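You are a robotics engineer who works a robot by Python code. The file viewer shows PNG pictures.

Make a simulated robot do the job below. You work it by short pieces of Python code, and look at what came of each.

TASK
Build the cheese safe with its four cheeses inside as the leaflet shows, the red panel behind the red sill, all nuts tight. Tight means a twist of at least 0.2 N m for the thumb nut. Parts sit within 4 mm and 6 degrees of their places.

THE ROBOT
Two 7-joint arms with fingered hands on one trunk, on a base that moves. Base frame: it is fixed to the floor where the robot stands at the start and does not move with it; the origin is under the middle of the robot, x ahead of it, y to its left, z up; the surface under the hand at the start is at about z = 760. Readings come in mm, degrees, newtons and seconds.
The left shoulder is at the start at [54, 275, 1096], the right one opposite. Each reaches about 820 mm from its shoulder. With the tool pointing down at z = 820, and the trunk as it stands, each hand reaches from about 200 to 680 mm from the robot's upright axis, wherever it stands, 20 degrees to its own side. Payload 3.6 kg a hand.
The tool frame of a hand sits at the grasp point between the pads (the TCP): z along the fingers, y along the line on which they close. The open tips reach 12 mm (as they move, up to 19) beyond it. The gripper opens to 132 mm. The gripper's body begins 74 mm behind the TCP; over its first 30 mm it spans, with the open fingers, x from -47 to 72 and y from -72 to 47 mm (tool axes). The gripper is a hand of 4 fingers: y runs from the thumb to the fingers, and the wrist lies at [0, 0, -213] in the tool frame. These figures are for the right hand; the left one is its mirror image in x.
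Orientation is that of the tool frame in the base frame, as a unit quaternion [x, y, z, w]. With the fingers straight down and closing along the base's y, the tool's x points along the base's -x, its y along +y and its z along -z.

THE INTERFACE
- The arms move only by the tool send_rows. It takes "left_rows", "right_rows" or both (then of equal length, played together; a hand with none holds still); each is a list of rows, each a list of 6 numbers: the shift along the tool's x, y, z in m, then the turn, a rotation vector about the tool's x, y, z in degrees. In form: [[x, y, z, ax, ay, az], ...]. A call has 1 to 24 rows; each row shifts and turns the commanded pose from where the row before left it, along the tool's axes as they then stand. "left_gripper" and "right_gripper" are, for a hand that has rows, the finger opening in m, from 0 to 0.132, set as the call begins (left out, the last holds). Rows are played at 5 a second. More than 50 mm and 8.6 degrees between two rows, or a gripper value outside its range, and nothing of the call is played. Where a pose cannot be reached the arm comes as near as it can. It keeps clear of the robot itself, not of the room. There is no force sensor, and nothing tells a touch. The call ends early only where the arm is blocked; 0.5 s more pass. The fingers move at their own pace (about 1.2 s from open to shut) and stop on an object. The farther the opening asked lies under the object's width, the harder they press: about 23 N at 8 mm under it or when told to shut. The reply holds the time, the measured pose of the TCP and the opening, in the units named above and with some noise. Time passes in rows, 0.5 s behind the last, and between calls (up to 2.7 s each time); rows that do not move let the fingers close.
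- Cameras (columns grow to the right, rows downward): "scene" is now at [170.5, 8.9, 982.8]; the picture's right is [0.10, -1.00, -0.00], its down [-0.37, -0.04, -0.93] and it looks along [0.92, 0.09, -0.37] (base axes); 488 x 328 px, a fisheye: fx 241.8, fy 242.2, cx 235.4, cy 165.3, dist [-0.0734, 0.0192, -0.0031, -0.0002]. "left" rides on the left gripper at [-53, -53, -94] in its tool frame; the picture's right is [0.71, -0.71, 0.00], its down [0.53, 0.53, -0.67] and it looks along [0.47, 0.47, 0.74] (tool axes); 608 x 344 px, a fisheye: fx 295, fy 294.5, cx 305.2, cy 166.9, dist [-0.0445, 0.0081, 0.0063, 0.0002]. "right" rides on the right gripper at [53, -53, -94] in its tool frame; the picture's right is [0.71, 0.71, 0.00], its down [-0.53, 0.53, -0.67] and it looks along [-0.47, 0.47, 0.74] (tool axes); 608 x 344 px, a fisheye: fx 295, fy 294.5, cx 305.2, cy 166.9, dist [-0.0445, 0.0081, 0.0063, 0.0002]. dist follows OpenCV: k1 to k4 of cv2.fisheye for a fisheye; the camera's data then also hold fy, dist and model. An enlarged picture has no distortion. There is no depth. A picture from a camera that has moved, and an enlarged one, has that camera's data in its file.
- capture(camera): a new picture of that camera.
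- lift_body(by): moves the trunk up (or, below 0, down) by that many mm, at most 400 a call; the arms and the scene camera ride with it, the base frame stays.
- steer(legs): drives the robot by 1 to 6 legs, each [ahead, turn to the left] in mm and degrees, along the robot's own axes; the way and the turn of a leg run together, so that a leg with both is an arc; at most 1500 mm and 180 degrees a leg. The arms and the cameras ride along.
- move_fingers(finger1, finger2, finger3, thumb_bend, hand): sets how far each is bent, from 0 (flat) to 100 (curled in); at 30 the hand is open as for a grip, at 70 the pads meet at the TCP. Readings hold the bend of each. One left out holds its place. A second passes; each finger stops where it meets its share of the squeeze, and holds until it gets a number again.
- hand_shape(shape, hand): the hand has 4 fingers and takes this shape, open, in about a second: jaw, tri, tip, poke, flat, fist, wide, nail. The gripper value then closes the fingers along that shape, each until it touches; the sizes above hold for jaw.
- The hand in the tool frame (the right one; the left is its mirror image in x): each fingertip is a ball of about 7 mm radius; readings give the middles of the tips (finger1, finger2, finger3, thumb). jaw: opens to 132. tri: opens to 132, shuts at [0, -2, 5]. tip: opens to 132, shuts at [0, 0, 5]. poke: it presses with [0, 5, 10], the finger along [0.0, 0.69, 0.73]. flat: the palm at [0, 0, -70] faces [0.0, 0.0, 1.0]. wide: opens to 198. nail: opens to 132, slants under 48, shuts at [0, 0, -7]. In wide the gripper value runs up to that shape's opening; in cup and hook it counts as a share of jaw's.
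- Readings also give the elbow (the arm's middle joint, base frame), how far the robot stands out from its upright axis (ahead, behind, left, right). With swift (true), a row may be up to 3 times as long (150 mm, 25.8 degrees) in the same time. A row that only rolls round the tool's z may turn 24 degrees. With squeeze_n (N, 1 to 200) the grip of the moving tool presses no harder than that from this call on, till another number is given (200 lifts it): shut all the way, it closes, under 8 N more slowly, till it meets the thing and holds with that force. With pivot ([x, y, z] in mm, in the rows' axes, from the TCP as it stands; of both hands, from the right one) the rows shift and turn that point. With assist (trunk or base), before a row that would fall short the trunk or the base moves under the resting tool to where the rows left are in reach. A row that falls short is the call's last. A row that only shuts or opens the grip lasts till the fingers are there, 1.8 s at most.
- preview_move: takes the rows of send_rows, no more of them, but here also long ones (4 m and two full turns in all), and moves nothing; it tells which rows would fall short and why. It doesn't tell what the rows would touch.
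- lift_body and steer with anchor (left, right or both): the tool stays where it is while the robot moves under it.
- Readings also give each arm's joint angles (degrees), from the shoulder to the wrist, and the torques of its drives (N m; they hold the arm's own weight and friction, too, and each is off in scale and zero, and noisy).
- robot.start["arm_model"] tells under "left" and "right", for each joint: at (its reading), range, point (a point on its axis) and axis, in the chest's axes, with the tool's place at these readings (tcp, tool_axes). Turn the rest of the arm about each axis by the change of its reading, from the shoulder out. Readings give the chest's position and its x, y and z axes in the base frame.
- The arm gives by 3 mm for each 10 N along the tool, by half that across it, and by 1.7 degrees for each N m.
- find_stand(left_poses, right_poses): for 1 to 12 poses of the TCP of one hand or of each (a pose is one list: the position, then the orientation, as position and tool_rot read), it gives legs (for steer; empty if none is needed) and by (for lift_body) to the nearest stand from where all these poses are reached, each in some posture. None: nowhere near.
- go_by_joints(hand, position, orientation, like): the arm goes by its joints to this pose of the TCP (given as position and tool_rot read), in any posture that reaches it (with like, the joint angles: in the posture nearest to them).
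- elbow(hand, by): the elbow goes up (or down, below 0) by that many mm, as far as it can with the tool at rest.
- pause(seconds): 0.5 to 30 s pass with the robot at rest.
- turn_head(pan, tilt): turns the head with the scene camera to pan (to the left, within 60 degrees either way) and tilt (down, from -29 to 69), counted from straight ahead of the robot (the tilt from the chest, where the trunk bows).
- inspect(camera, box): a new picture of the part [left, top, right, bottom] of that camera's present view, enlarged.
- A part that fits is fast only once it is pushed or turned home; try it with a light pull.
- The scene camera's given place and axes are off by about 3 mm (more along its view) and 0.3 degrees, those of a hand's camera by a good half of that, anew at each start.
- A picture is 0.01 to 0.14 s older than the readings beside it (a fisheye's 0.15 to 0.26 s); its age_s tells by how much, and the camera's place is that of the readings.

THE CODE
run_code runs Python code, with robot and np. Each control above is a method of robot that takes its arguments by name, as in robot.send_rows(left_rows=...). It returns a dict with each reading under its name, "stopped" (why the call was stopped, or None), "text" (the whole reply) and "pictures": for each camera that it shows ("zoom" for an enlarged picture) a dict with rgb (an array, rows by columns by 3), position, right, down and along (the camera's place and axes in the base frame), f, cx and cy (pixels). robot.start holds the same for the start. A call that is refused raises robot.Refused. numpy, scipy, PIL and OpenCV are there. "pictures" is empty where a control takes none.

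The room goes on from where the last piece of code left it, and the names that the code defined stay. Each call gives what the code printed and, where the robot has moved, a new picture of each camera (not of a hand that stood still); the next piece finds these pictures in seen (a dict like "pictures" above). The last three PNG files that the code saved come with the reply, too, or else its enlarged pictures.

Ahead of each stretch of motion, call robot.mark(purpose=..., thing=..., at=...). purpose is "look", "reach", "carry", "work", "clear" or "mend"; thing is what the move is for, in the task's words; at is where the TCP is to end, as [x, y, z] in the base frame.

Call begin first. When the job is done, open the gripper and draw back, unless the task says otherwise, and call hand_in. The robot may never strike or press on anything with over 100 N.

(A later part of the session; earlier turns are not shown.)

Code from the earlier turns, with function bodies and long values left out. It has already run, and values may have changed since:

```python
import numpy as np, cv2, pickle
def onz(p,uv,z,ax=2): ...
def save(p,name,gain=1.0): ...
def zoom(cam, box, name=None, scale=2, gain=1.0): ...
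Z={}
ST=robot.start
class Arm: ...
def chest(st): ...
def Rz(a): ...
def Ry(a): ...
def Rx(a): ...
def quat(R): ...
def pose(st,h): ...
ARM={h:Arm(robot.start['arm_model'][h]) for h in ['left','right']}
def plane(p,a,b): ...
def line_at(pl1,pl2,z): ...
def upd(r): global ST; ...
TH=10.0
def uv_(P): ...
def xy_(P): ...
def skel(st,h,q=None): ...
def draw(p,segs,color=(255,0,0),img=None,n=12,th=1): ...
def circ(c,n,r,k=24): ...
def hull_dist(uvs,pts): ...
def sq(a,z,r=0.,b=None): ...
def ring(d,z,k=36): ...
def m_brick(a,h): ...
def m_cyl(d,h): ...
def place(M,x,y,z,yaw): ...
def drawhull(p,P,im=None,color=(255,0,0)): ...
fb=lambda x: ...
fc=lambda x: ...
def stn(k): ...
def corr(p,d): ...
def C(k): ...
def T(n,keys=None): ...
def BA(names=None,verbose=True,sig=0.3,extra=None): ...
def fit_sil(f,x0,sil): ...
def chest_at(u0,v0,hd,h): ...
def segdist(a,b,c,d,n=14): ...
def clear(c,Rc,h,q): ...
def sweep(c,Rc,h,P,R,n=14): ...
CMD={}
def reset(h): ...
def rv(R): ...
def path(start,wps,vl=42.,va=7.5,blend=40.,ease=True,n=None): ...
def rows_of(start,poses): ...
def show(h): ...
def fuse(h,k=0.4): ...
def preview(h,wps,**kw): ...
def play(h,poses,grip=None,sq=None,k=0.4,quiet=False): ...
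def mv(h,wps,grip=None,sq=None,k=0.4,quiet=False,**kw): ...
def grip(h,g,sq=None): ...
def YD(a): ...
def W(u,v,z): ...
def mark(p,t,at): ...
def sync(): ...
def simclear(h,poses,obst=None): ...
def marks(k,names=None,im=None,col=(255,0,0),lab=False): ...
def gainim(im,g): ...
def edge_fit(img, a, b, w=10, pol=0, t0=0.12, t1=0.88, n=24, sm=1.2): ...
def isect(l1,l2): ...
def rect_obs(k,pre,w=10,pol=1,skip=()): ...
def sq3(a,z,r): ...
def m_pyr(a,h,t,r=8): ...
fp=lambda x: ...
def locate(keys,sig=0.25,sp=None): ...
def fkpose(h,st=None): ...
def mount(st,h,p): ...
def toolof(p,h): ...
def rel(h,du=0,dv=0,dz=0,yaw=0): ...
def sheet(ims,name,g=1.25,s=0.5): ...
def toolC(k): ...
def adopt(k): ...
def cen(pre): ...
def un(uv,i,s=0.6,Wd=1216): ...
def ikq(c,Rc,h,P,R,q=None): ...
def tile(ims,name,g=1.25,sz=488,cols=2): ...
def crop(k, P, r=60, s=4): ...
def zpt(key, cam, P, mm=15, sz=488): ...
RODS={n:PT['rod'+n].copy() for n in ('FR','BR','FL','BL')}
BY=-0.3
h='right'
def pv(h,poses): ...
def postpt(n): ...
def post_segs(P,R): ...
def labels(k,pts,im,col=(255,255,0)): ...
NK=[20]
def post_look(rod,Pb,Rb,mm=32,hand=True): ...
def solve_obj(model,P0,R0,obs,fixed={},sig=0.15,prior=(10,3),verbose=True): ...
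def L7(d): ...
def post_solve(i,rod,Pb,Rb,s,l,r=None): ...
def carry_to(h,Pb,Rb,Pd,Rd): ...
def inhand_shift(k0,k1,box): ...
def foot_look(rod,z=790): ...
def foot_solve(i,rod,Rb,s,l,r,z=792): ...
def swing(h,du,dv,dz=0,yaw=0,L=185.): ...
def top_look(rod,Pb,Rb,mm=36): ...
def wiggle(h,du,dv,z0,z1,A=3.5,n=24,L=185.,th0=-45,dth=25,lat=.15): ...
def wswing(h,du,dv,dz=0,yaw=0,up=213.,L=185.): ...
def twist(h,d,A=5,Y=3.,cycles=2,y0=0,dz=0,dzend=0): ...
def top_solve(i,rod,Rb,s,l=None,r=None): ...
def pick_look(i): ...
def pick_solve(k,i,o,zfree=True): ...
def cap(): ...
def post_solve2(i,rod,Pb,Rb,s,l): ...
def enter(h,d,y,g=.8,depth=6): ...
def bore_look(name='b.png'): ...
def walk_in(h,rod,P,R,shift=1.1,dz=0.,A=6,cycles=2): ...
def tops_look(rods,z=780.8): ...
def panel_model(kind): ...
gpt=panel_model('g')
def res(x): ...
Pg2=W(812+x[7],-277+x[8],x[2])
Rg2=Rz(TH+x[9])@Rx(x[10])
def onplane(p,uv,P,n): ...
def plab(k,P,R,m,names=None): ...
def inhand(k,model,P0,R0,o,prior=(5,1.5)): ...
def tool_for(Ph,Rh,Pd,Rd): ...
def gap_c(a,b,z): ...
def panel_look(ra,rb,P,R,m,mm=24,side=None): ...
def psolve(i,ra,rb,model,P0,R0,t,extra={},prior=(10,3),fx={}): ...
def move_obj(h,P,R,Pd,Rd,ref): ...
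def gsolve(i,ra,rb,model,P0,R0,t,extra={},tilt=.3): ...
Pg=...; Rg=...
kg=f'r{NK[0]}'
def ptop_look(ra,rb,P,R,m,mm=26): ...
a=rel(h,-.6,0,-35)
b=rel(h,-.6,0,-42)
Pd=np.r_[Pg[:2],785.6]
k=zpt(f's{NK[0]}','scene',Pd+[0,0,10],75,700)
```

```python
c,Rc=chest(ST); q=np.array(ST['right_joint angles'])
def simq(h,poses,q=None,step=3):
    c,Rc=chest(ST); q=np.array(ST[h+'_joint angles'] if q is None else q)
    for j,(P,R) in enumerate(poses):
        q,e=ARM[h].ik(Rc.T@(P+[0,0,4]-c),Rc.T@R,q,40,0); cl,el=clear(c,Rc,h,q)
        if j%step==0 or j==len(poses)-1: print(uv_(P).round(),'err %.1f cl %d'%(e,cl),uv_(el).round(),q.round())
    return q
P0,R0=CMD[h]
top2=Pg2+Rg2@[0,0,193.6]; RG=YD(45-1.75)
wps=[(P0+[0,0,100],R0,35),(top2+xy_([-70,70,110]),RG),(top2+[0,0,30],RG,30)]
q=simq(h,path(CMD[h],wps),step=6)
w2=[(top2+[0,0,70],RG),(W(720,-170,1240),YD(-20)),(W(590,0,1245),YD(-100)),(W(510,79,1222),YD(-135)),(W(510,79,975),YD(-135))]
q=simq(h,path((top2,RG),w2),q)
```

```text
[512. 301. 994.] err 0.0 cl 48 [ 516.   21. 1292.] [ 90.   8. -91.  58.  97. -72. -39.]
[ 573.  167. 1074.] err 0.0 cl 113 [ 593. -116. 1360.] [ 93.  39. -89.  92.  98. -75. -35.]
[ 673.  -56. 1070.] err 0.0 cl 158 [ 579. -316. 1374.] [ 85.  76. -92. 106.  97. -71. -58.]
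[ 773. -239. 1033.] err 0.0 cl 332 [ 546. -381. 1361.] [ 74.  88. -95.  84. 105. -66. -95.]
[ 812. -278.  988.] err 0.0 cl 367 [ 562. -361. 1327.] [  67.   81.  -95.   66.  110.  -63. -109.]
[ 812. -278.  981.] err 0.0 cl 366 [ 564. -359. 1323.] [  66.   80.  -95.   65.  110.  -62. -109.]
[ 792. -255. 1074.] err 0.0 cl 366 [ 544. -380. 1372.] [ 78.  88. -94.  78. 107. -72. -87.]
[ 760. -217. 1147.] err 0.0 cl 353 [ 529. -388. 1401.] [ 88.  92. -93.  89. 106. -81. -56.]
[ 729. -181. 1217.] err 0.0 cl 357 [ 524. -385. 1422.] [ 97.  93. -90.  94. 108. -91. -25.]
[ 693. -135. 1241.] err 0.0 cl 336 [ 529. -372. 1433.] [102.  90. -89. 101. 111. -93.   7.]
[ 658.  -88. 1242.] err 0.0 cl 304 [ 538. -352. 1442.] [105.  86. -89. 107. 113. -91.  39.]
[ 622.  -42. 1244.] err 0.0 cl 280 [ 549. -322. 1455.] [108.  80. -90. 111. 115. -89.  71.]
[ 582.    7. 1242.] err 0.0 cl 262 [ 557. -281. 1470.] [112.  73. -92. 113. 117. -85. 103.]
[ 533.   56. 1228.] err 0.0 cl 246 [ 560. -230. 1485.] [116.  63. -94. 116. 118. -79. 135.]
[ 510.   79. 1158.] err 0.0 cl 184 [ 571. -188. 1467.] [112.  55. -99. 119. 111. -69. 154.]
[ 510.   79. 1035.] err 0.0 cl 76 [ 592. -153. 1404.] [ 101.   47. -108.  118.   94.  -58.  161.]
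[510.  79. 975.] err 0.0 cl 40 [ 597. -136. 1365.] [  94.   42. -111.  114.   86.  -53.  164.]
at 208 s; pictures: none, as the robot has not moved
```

```python
mark('clear','left green panel',P0+[0,0,100])
mv(h,[(P0+[0,0,3],R0)],grip=46,k=0,n=3)
fuse(h,.6); P0,R0=CMD[h]
RG=YD(-135-1.75)
wps=[(P0+[0,0,95],Rz(-8)@R0,35),(W(620,50,1085),YD(-45)),(top2+xy_([-50,50,100]),YD(-125)),(top2+[0,0,32],RG,30)]
print(preview(h,wps,va=8.4))
mark('reach','second green side panel',top2+[0,0,-8])
mv(h,wps,va=8.4)
cap()
NK[0]+=1; kg=f'r{NK[0]}'; Z[kg]=zoom('right',[130,0,480,200],None,2); save(plab(kg,Pg2,Rg2,gpt,['bFL','bBL','tMR','tML','tFL','tBL']),'a.png',1.3); print(kg)
```

```text
right t=209 uv [511.4 299.5 981. ] d_uv [-0.9 -1.8  2.5] d_rot [ 0.06 -0.08 -0.1 ] gap 46.6 elbow [ 518.   19. 1283.] q [ 88.   7. -92.  58.  96. -70. -38.] tq [12.82, 2.47, 2.61, -0.06, -0.19, -0.1, -0.01]
every row is in reach
right fingertips at the last pose, as now bent (base frame): [[868.0, -108.0, 985.0], [874.0, -150.0, 984.0], [832.0, -156.0, 984.0], [826.0, -114.0, 983.0]]
right t=216 uv [ 814.7 -278.5  987. ] d_uv [ 2.9 -0.2 -3.3] d_rot [ 0.43 -0.23  0.24] gap 46.8 elbow [ 567. -353. 1339.] q [  74.   80. -108.   65.  118.  -59.   68.] tq [9.05, 4.08, 2.1, -1.84, -0.25, 0.08, 0.03]
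r252
at 216 s; pictures: scene, right, a.png
```

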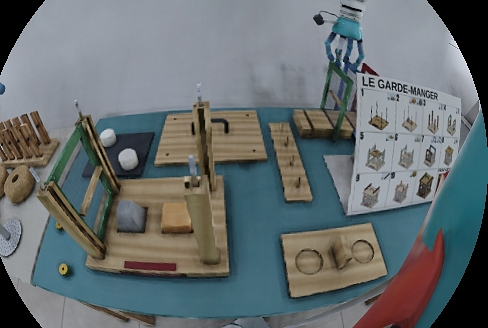

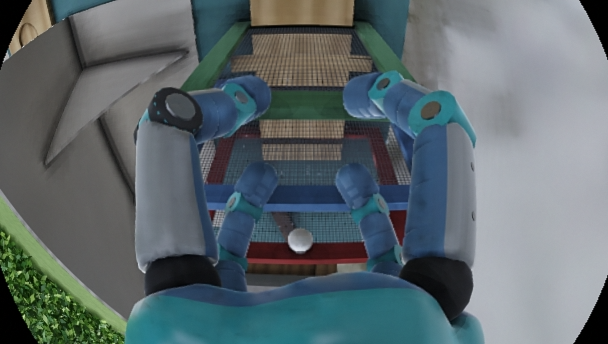

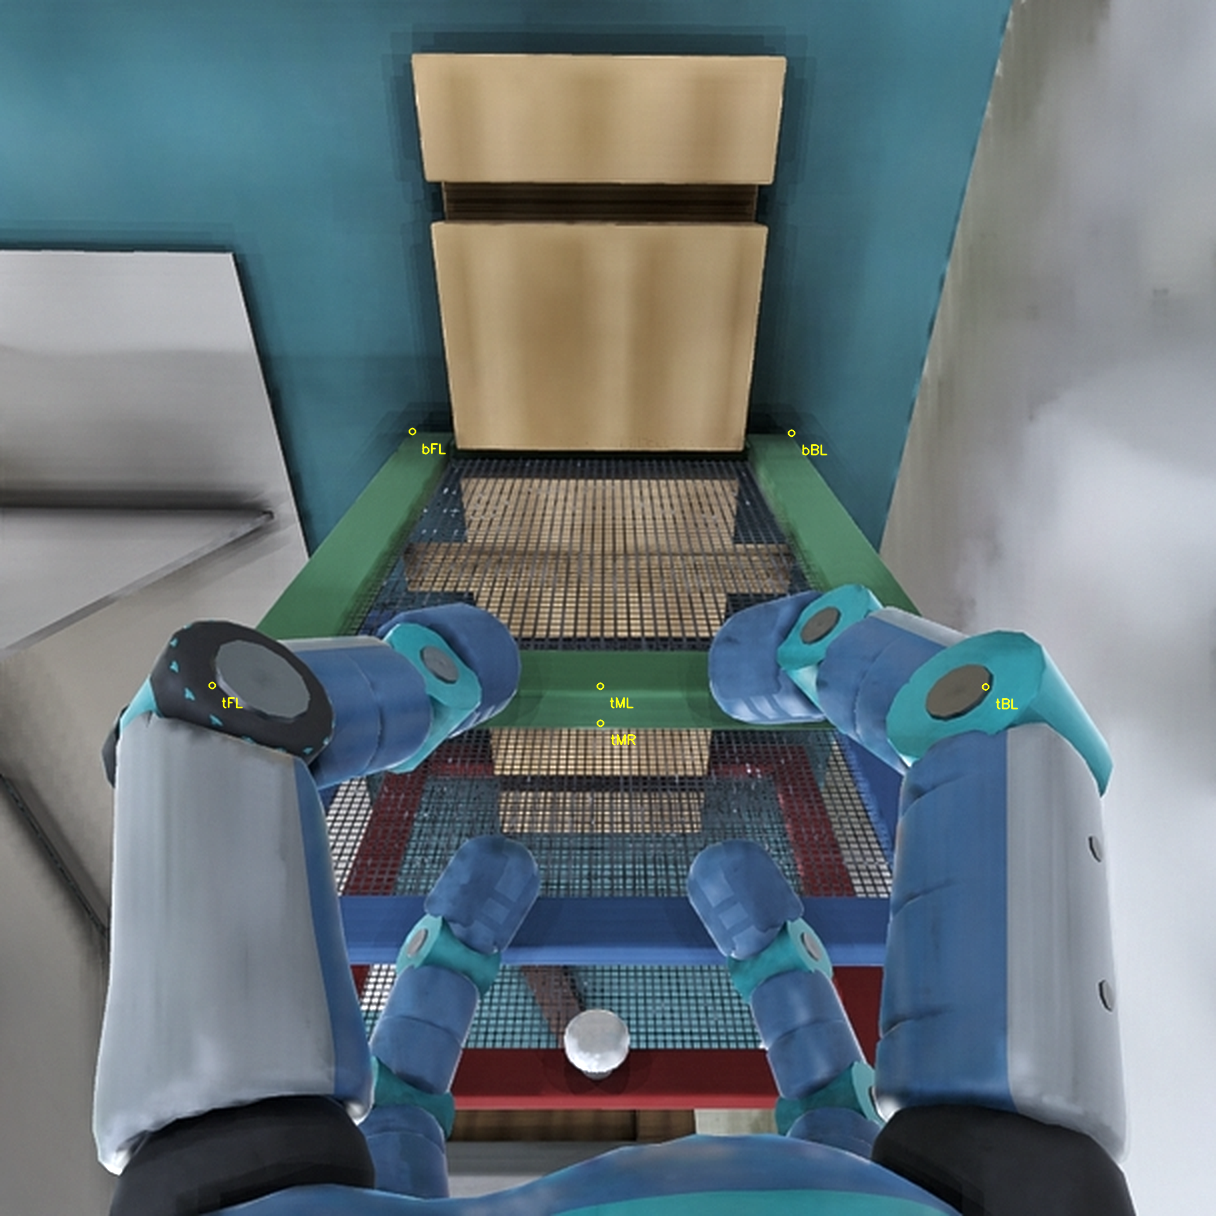

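```python
NK[0]+=1; kb=f'r{NK[0]}'; Z[kb]=zoom('right',[240,190,370,290],None,2); save(Z[kb],'b.png',1.4); print(kb)
p=C('r252')
print(uv_(onz(p,(411,434),764.7)),uv_(onz(p,(791,434),764.7)),uv_(onz(p,(600,690),958.2)),uv_(onz(p,(600,728),958.2)),uv_(toolC('r252')[0]))
print(uv_(Pg2+Rg2@gpt('bFL')),uv_(Pg2+Rg2@gpt('bBL')),uv_(Pg2+Rg2@gpt('tML')),uv_(Pg2+Rg2@gpt('tMR')))
print('blue top',uv_(onz(p,(600,964),958.2)),'red top',uv_(onz(p,(600,1109),958.2)),'bar',uv_(onz(p,(545,970),772)),uv_(onz(p,(580,1030),772)))
```

```text
r253
[ 739.48 -273.61  764.7 ] [ 883.78 -277.45  764.7 ] [ 811.91 -275.22  958.2 ] [ 811.63 -283.51  958.2 ] [ 814.87 -279.98  988.38]
[ 740.05 -272.63  764.66] [ 883.78 -277.02  764.66] [ 811.93 -274.3   958.26] [ 811.69 -282.3   958.28]
blue top [ 809.27 -354.21  958.2 ] red top [ 806.87 -425.75  958.2 ] bar [ 765.48 -582.31  772.  ] [ 784.65 -648.54  772.  ]
at 216 s; pictures: b.png
```

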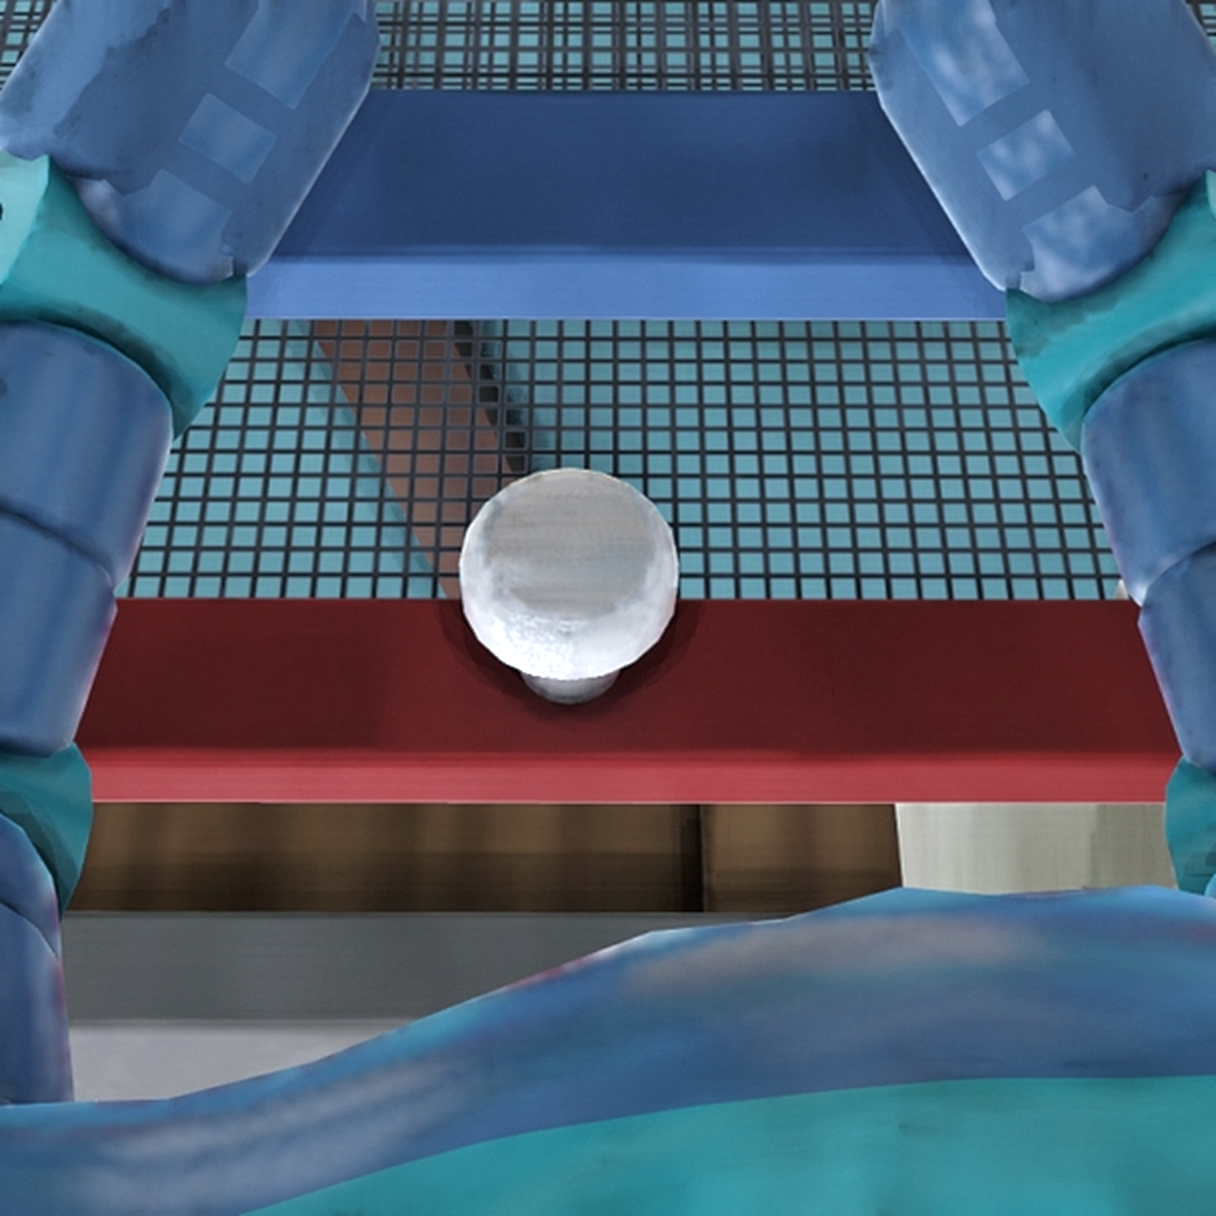

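```python
adopt('r252')
Pg2=Pg2+xy_([-.2,-.9,0]); top2=Pg2+Rg2@[0,0,193.6]; RG=YD(-135-1.6)
mv(h,[(top2+[0,0,10],RG,14),(top2+[0,0,-8],RG,12)],k=0)
cap()
NK[0]+=1; kg=f'r{NK[0]}'; Z[kg]=zoom('right',[130,0,480,200],None,2); save(plab(kg,Pg2,Rg2,gpt,['bFL','bBL','tMR','tML','tFL','tBL']),'a.png',1.3); print(kg)
print(uv_(toolC(kg)[0]-top2))
```

```text
adopt [ 1.9  -1.6  -0.58] [ 0.21 -0.14  0.19]
right t=218 uv [ 811.4 -277.   951.3] d_uv [-0.2  2.2  1. ] d_rot [-0.22 -0.07  0.09] gap 46.8 elbow [ 574. -344. 1320.] q [  70.   77. -107.   63.  117.  -55.   68.] tq [9.76, 5.13, 2.06, -1.83, -0.21, -0.14, 0.0]
r254
[-1.13  1.94 -7.12]
at 218 s; pictures: scene, right, a.png
```

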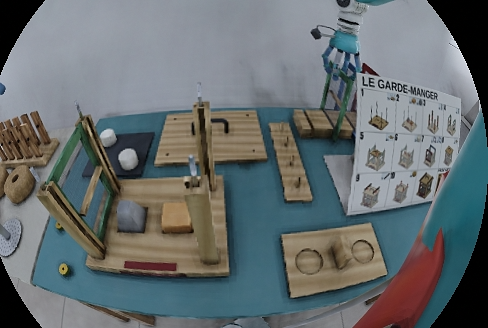

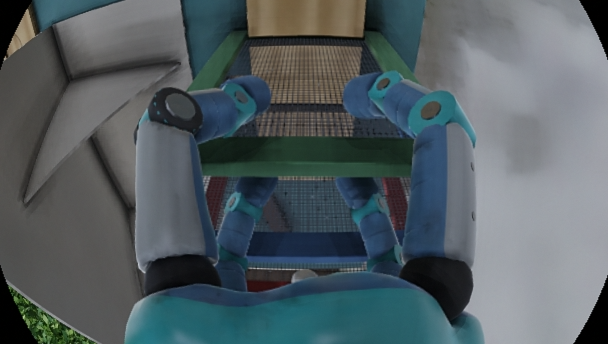

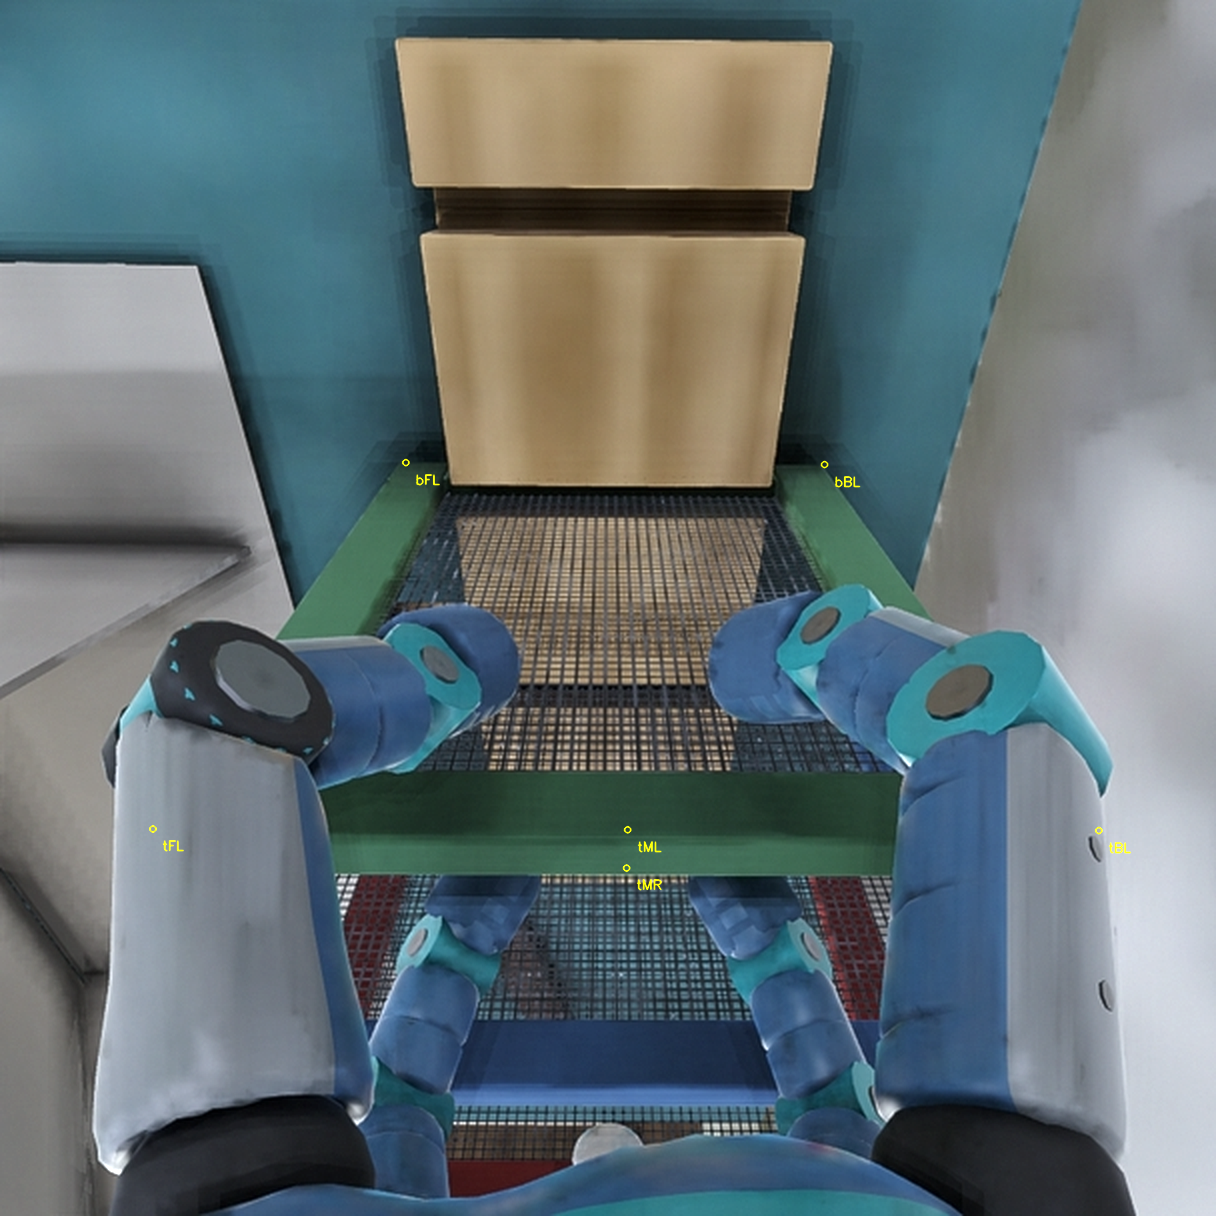

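```python
grip(h,0,20)
NK[0]+=1; k0=f'r{NK[0]}'; cap(); Z[k0]=zoom('right',[130,0,480,200],None,2)
mark('carry','second green side panel into the right grooves',W(509.6,79,975))
P0,R0=CMD[h]
mv(h,[(P0+xy_([0,-.8,8]),R0,4),(P0+xy_([0,-.8,22]),R0,8)],k=0,blend=3)
cap(); NK[0]+=1; kg=f'r{NK[0]}'; Z[kg]=zoom('right',[130,0,480,200],None,2); print(k0,kg,ST['right_fingertips'])
save(np.concatenate([Z[k0]['rgb'][400:950],Z[kg]['rgb'][400:950]]),'a.png',1.3)
```

```text
right t=220 uv [ 811.4 -277.1  951. ] d_uv [-0.2  2.1  0.7] d_rot [-0.22 -0.07  0.09] gap 12.5 elbow [ 571. -342. 1317.] q [  70.   77. -107.   63.  117.  -55.   68.] tq [9.34, 4.58, 2.14, -2.72, -0.16, 0.03, -0.02]
  tips [[10.6, -0.7, 3.1], [-0.7, 11.4, 4.3], [-11.0, 0.5, 4.0], [-0.4, -11.0, 5.2]] bend [68.0, 68.0, 68.0, 66.0]
right t=221 uv [ 812.1 -278.8  974. ] d_uv [0.5 1.2 1.7] d_rot [-0.33 -0.1   0.09] gap 12.6 elbow [ 568. -349. 1331.] q [  72.   79. -106.   66.  116.  -58.   69.] tq [9.69, 4.61, 2.24, -1.82, -0.14, -0.04, 0.02]
r255 r256 [[10.6, -0.7, 3.1], [-0.7, 11.4, 4.3], [-11.0, 0.5, 4.0], [0.3, -9.9, 4.4]]
at 221 s; pictures: scene, right, a.png
```

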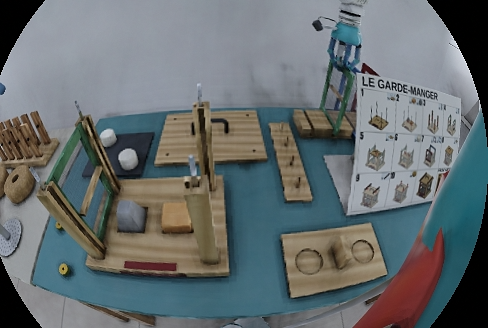

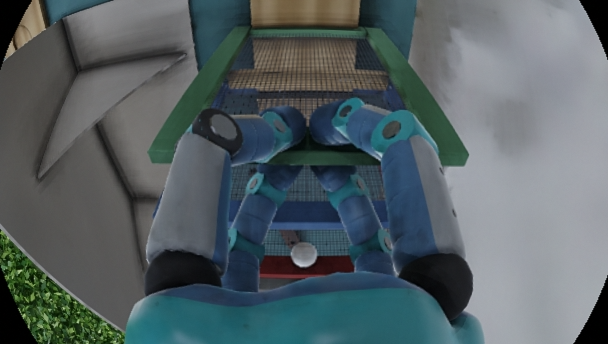

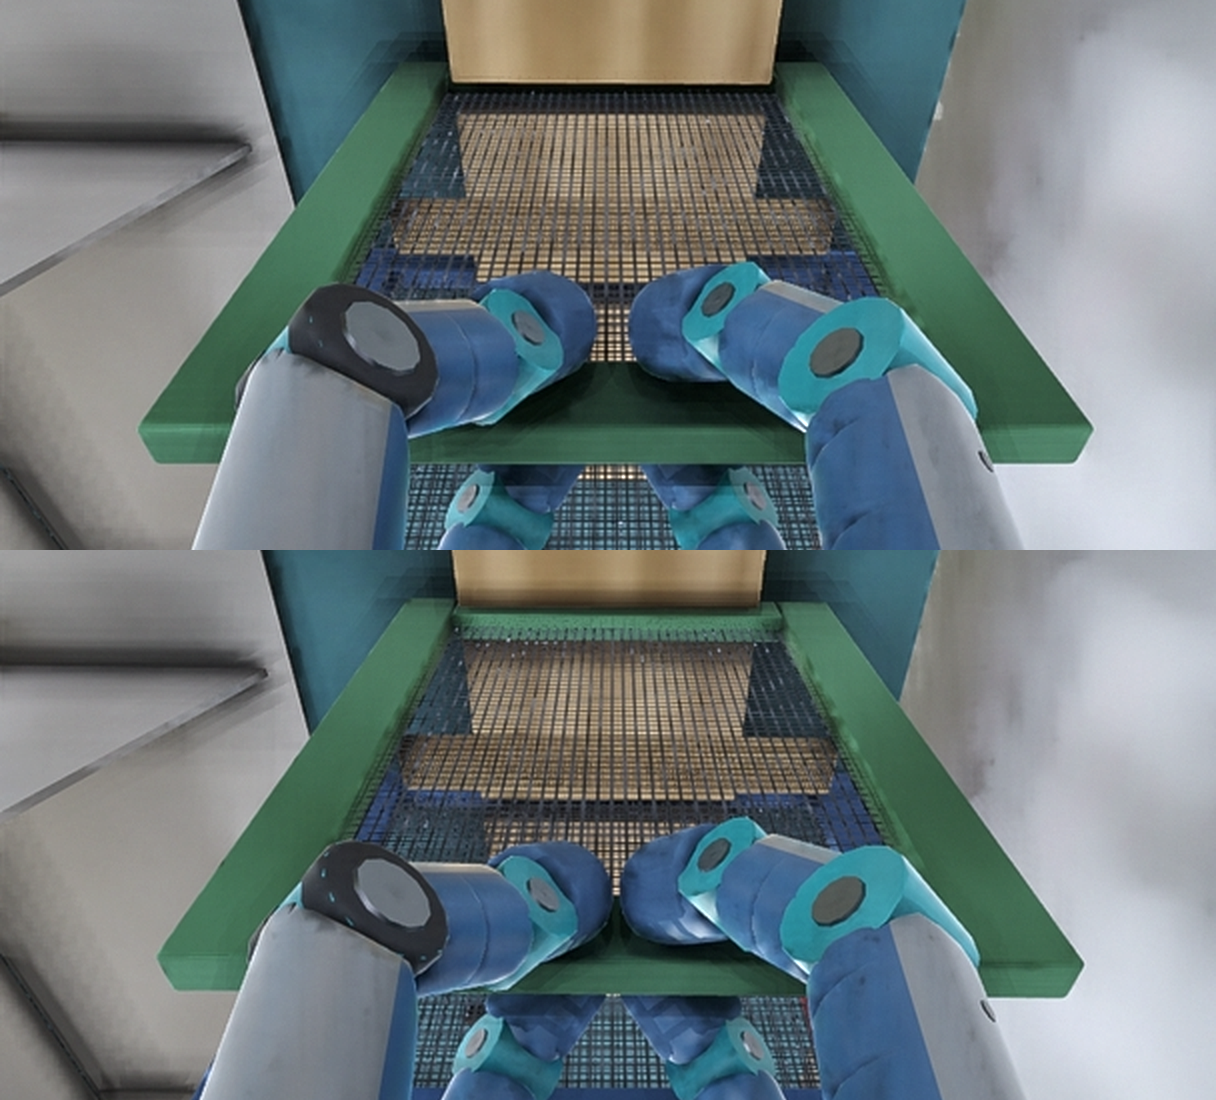

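```python
upd(robot.pause(seconds=1.0))
cap(); k0=kg; NK[0]+=1; kg=f'r{NK[0]}'; Z[kg]=zoom('right',[130,0,480,200],None,2); print(k0,kg,ST['right_fingertips'],ST['right_bend'],ST['right_finger_gap'])
print(inhand_shift(k0,kg,(140,770,230,860)),inhand_shift(k0,kg,(1010,770,1100,860)))
save(np.concatenate([Z[k0]['rgb'][400:950],Z[kg]['rgb'][400:950]]),'a.png',1.3)
```

```text
r256 r257 [[10.6, -0.7, 3.1], [-0.7, 11.4, 4.3], [-11.0, 0.5, 4.0], [0.3, -9.9, 4.4]] [68.0, 68.0, 68.0, 66.0] 12.6
(10, -13, 0.98) (-9, -16, 0.99)
at 222 s; pictures: scene, a.png
```

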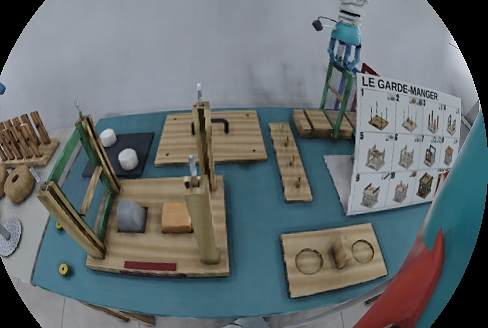

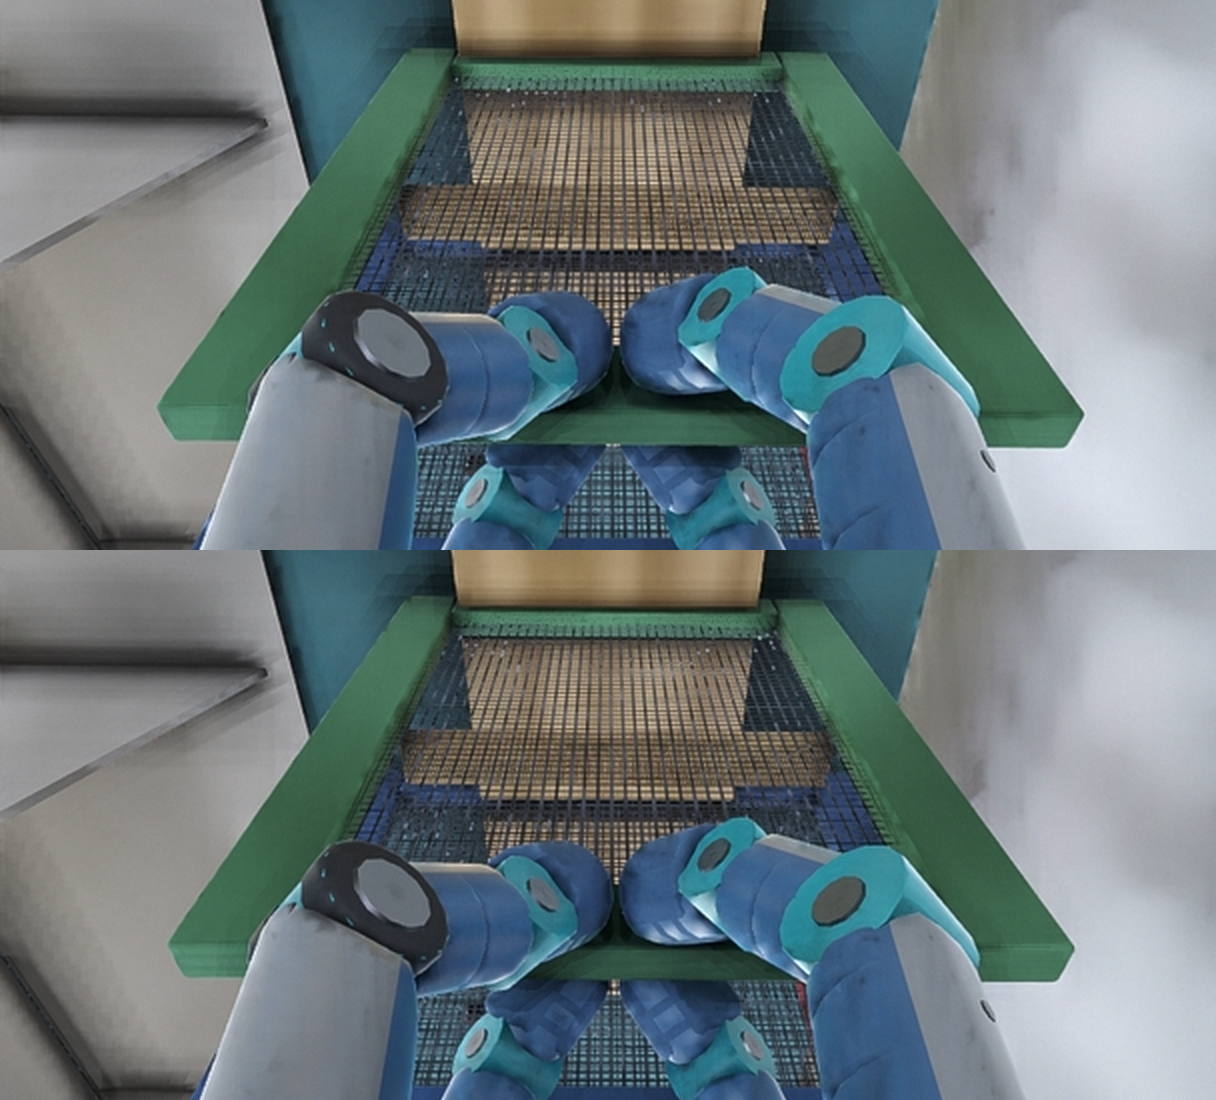

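```python
Pt_=pose(ST,'right')[0]
NK[0]+=1; k1=zpt(f's{NK[0]}','scene',Pt_+[0,0,5],40,750)
NK[0]+=1; k2=zpt(f'r{NK[0]}','right',Pt_,26,750)
Pt_,Rt_=pose(ST,'right'); tips={str(j+1):Pt_+Rt_@np.array(t) for j,t in enumerate(ST['right_fingertips'])}; tips['tcp']=Pt_
tile([labels(k,tips,Z[k]['rgb'].copy()) for k in (k1,k2)],'a.png',1.5,750)
NK[0]+=1; k3=zpt(f'l{NK[0]}','left',Pt_,40,750); save(Z[k3],'b.png',1.4)
```

```text
at 222 s; pictures: a.png, b.png
```

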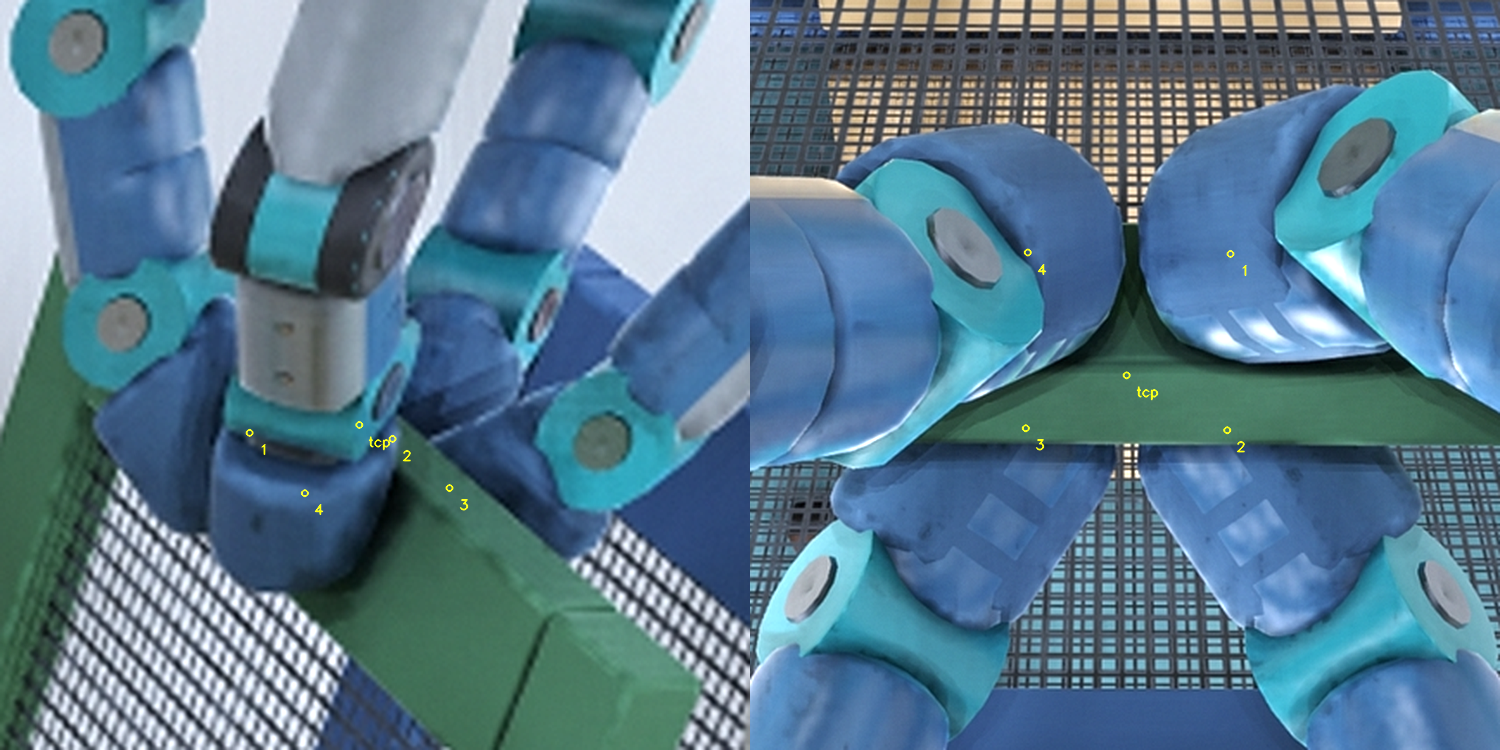

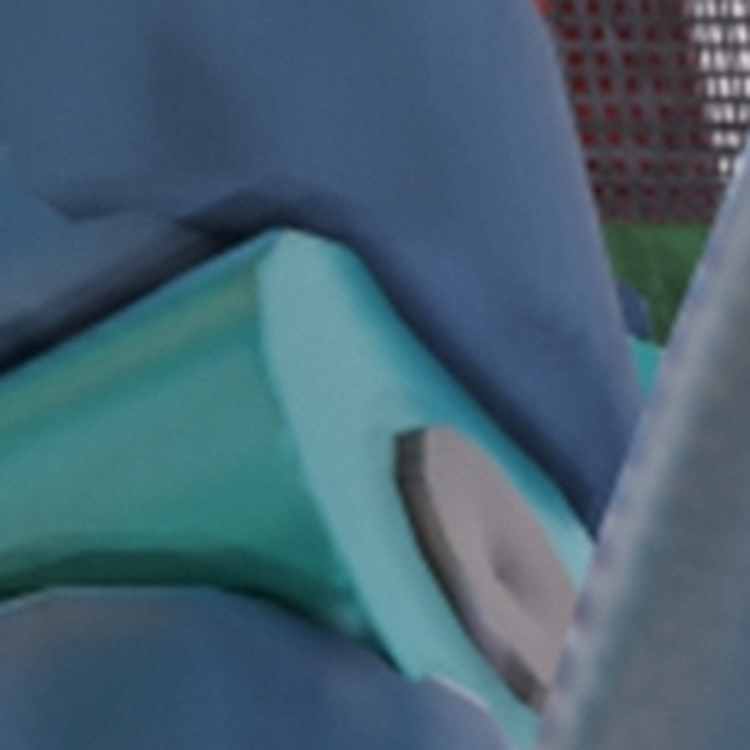

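```python
upd(robot.pause(seconds=1.0))
cap(); k0=kg; NK[0]+=1; kg=f'r{NK[0]}'; Z[kg]=zoom('right',[130,0,480,200],None,2); print(k0,kg,ST['right_fingertips'],ST['right_bend'],ST['right_finger_gap'])
print(inhand_shift(k0,kg,(150,760,240,850)),inhand_shift(k0,kg,(1000,760,1090,850)))
save(np.concatenate([Z[k0]['rgb'][400:950],Z[kg]['rgb'][400:950]]),'a.png',1.3)
```

```text
r257 r261 [[10.6, -0.7, 3.1], [-0.7, 11.4, 4.3], [-11.0, 0.5, 4.0], [0.3, -9.9, 4.4]] [68.0, 68.0, 68.0, 66.0] 12.6
(0, 0, 1.0) (0, 0, 1.0)
at 223 s; pictures: scene, a.png
```

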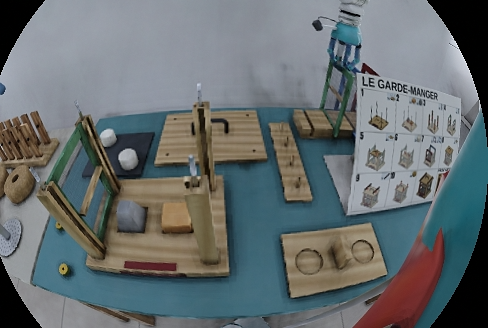

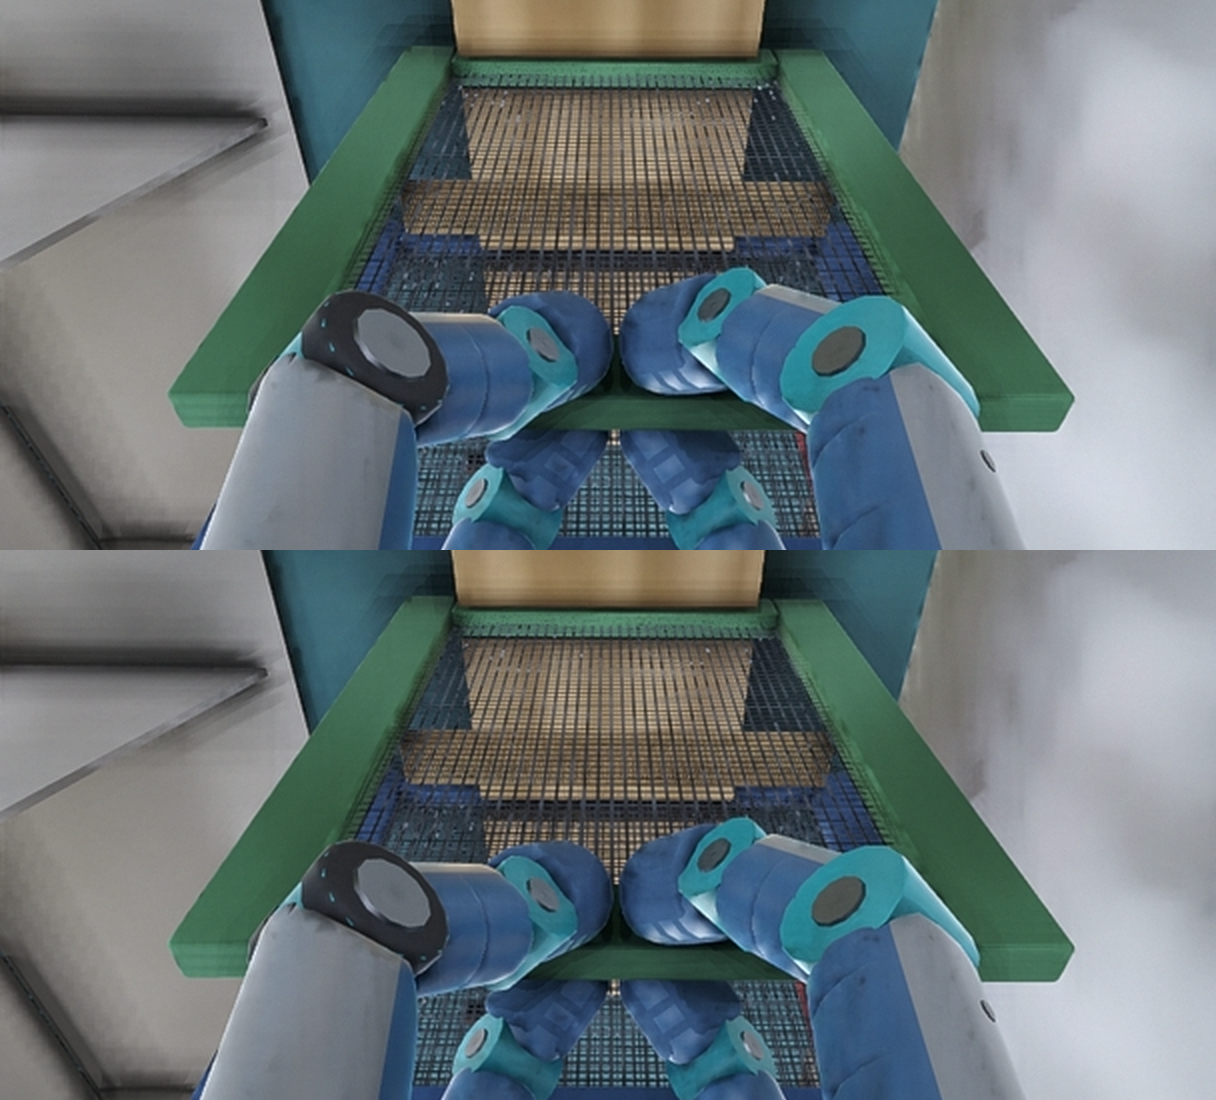

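```python
Pn=Pg2+[0,0,14]
Ph,Rh=inhand(kg,gpt,Pn,Rg2,dict(tFL=(168,794),tFR=(184,828),tBL=(1075,797),tBR=(1061,832),bFL=(408,447),bBL=(824,449)),prior=(10,3))
print(Ph,Ph+Rh@[0,0,193.6])
Rd=Rz(TH+BY+180); Pd=gap_c('FR','BR',1032)
Pe,Re=tool_for(Ph,Rh,Pd,Rd); print(uv_(Pe),uv_(rv(Re@YD(45).T)))
fuse(h,.6); P0,R0=CMD[h]
wps=[(P0+[0,0,50],R0,16),(W(775,-175,1190),Rz(30)@R0),(W(680,-80,1250),Rz(95)@R0),(Pe+xy_([25,-25,22]),Re),(Pe,Re,12)]
ps=path(CMD[h],wps,vl=36,va=7.5); print(len(ps)); print(preview(h,wps)); simq(h,ps,step=4)
mv(h,wps,k=0,vl=36,va=7.5)
cap(); i=panel_look('FR','BR',Pd,Rd,gpt)
```

```text
res [-1.5 -2.   1.6  2.3  3.2 -1.5 -3.4  1.6  1.2 -0.1 -1.1 -0.3] shift [0.77 0.29 1.55] rot [ 0.41 -0.11  0.11]
[  1.86  -0.24 193.53] [ 0.04  0.81 -0.05]
[ 510.22   78.39 1225.54] [ 0.6  -0.16 -0.09]
34
every row is in reach
right fingertips at the last pose, as now bent (base frame): [[484.0, 159.0, 1223.0], [481.0, 174.0, 1223.0], [496.0, 177.0, 1223.0], [498.0, 162.0, 1223.0]]
[ 811. -279.  982.] err 0.0 cl 366 [ 568. -352. 1336.] [  73.   80. -106.   66.  116.  -59.   69.]
[ 802. -254. 1063.] err 0.0 cl 367 [ 553. -365. 1377.] [  84.   85. -105.   75.  112.  -68.   69.]
[ 778. -186. 1171.] err 0.0 cl 351 [ 546. -357. 1415.] [  97.   86. -101.   83.  110.  -83.   60.]
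[ 735. -135. 1215.] err 0.0 cl 330 [ 543. -352. 1431.] [103.  86. -96.  92. 110. -88.  43.]
[ 692.  -92. 1241.] err 0.0 cl 313 [ 545. -341. 1442.] [106.  84. -92.  99. 112. -91.  25.]
[ 645.  -48. 1249.] err 0.0 cl 291 [ 552. -322. 1449.] [107.  80. -89. 106. 114. -91.   7.]
[ 596.   -2. 1249.] err 0.0 cl 271 [ 562. -291. 1453.] [107.  74. -85. 112. 115. -90. -10.]
[ 546.   44. 1246.] err 0.0 cl 263 [ 573. -246. 1455.] [107.  66. -80. 114. 116. -89. -28.]
[ 513.   75. 1228.] err 0.0 cl 250 [ 578. -209. 1453.] [107.  59. -80. 116. 114. -86. -27.]
[ 510.   78. 1226.] err 0.0 cl 248 [ 578. -205. 1452.] [107.  58. -80. 116. 114. -85. -26.]
right t=231 uv [ 510.7   80.3 1226.2] d_uv [0.5 1.9 0.7] d_rot [ 0.02  0.48 -0.13] gap 12.9 elbow [ 578. -207. 1453.] q [107.  58. -81. 116. 114. -85. -26.] tq [9.72, 0.91, 2.97, -1.79, -0.27, 0.05, 0.02]
pictures 262
at 231 s; pictures: scene, right, a.png
```

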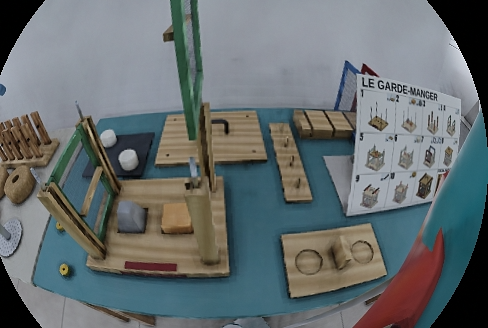

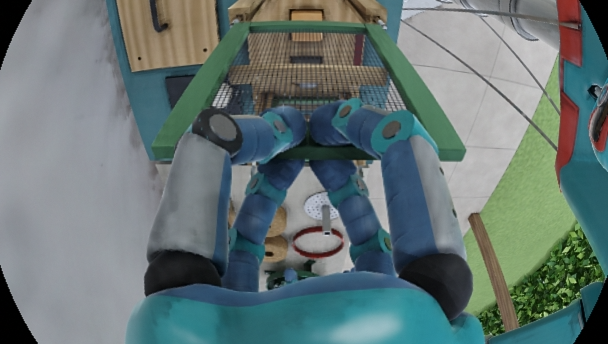

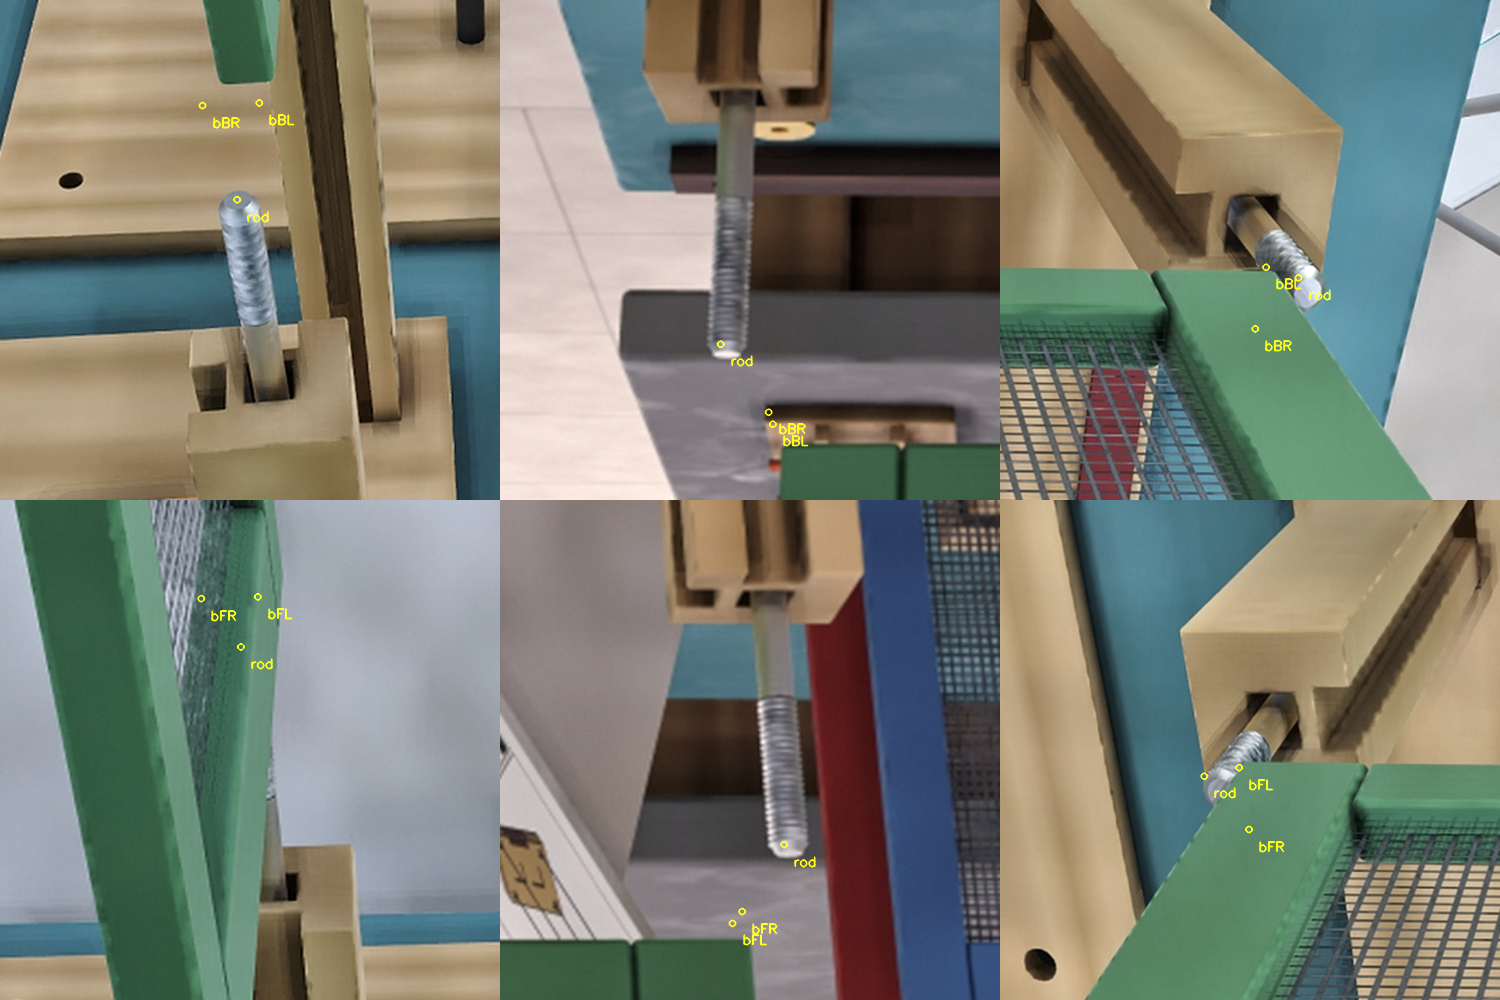

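```python
NK[0]+=1; kg2=f'r{NK[0]}'; Z[kg2]=zoom('right',[130,0,480,200],None,2); s1=inhand_shift(kg,kg2,(150,760,240,850)); s2=inhand_shift(kg,kg2,(1000,760,1090,850)); print(s1,s2)
ex={kg2:dict(tFL=(168+s1[0],794+s1[1]),tBL=(1075+s2[0],797+s2[1]))}
P,R=psolve(262,'FR','BR',gpt,Pd,Rd,[dict(bBR=(218,84),bBL=(275,81),rod=(238,199)),dict(bBR=(782,446),rod=(726,353)),dict(bBL=(1276,270),rod=(1308,291)),
   None,dict(bFR=(752,941),rod=(787,849)),dict(bFL=(1237,763),rod=(1217,790))],ex)
print(uv_(P-Pd),uv_(rv(R@Rd.T)))
ref=P+R@[0,0,193.6]
a=move_obj(h,P,R,gap_c('FR','BR',1022),Rd,ref); b=move_obj(h,P,R,gap_c('FR','BR',983.5),Rd,ref)
print(uv_(b[0]-CMD[h][0]))
if np.linalg.norm((P-Pd)[:2])<5:
    mv(h,[(*a,7),(*b,12)],k=0,blend=5)
    cap(); Pd=gap_c('FR','BR',983.5)
    i=panel_look('FR','BR',Pd,Rd,gpt,mm=20)
```

```text
(-28, 33, 0.83) (0, 3, 0.97)
sd [0.11 0.17 0.15 0.15 0.09 0.14] off>0.35mm: [('r262b', 'bFL', np.float64(0.45)), ('r263', 'tFL', np.float64(4.21)), ('r263', 'tBL', np.float64(1.4))]
[ 1.09 -2.6   3.08] [-1.26  0.14 -0.09]
[ -1.56  -1.66 -51.53]
right t=233 uv [ 511.1   78.1 1175.4] d_uv [2.5 1.4 1.4] d_rot [-0.13  0.13 -0.23] gap 12.7 elbow [ 585. -205. 1432.] q [103.  58. -85. 120. 107. -78. -23.] tq [10.17, 1.81, 3.11, -1.25, -0.2, -0.05, -0.02]
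pictures 264
at 233 s; pictures: scene, right, a.png
```

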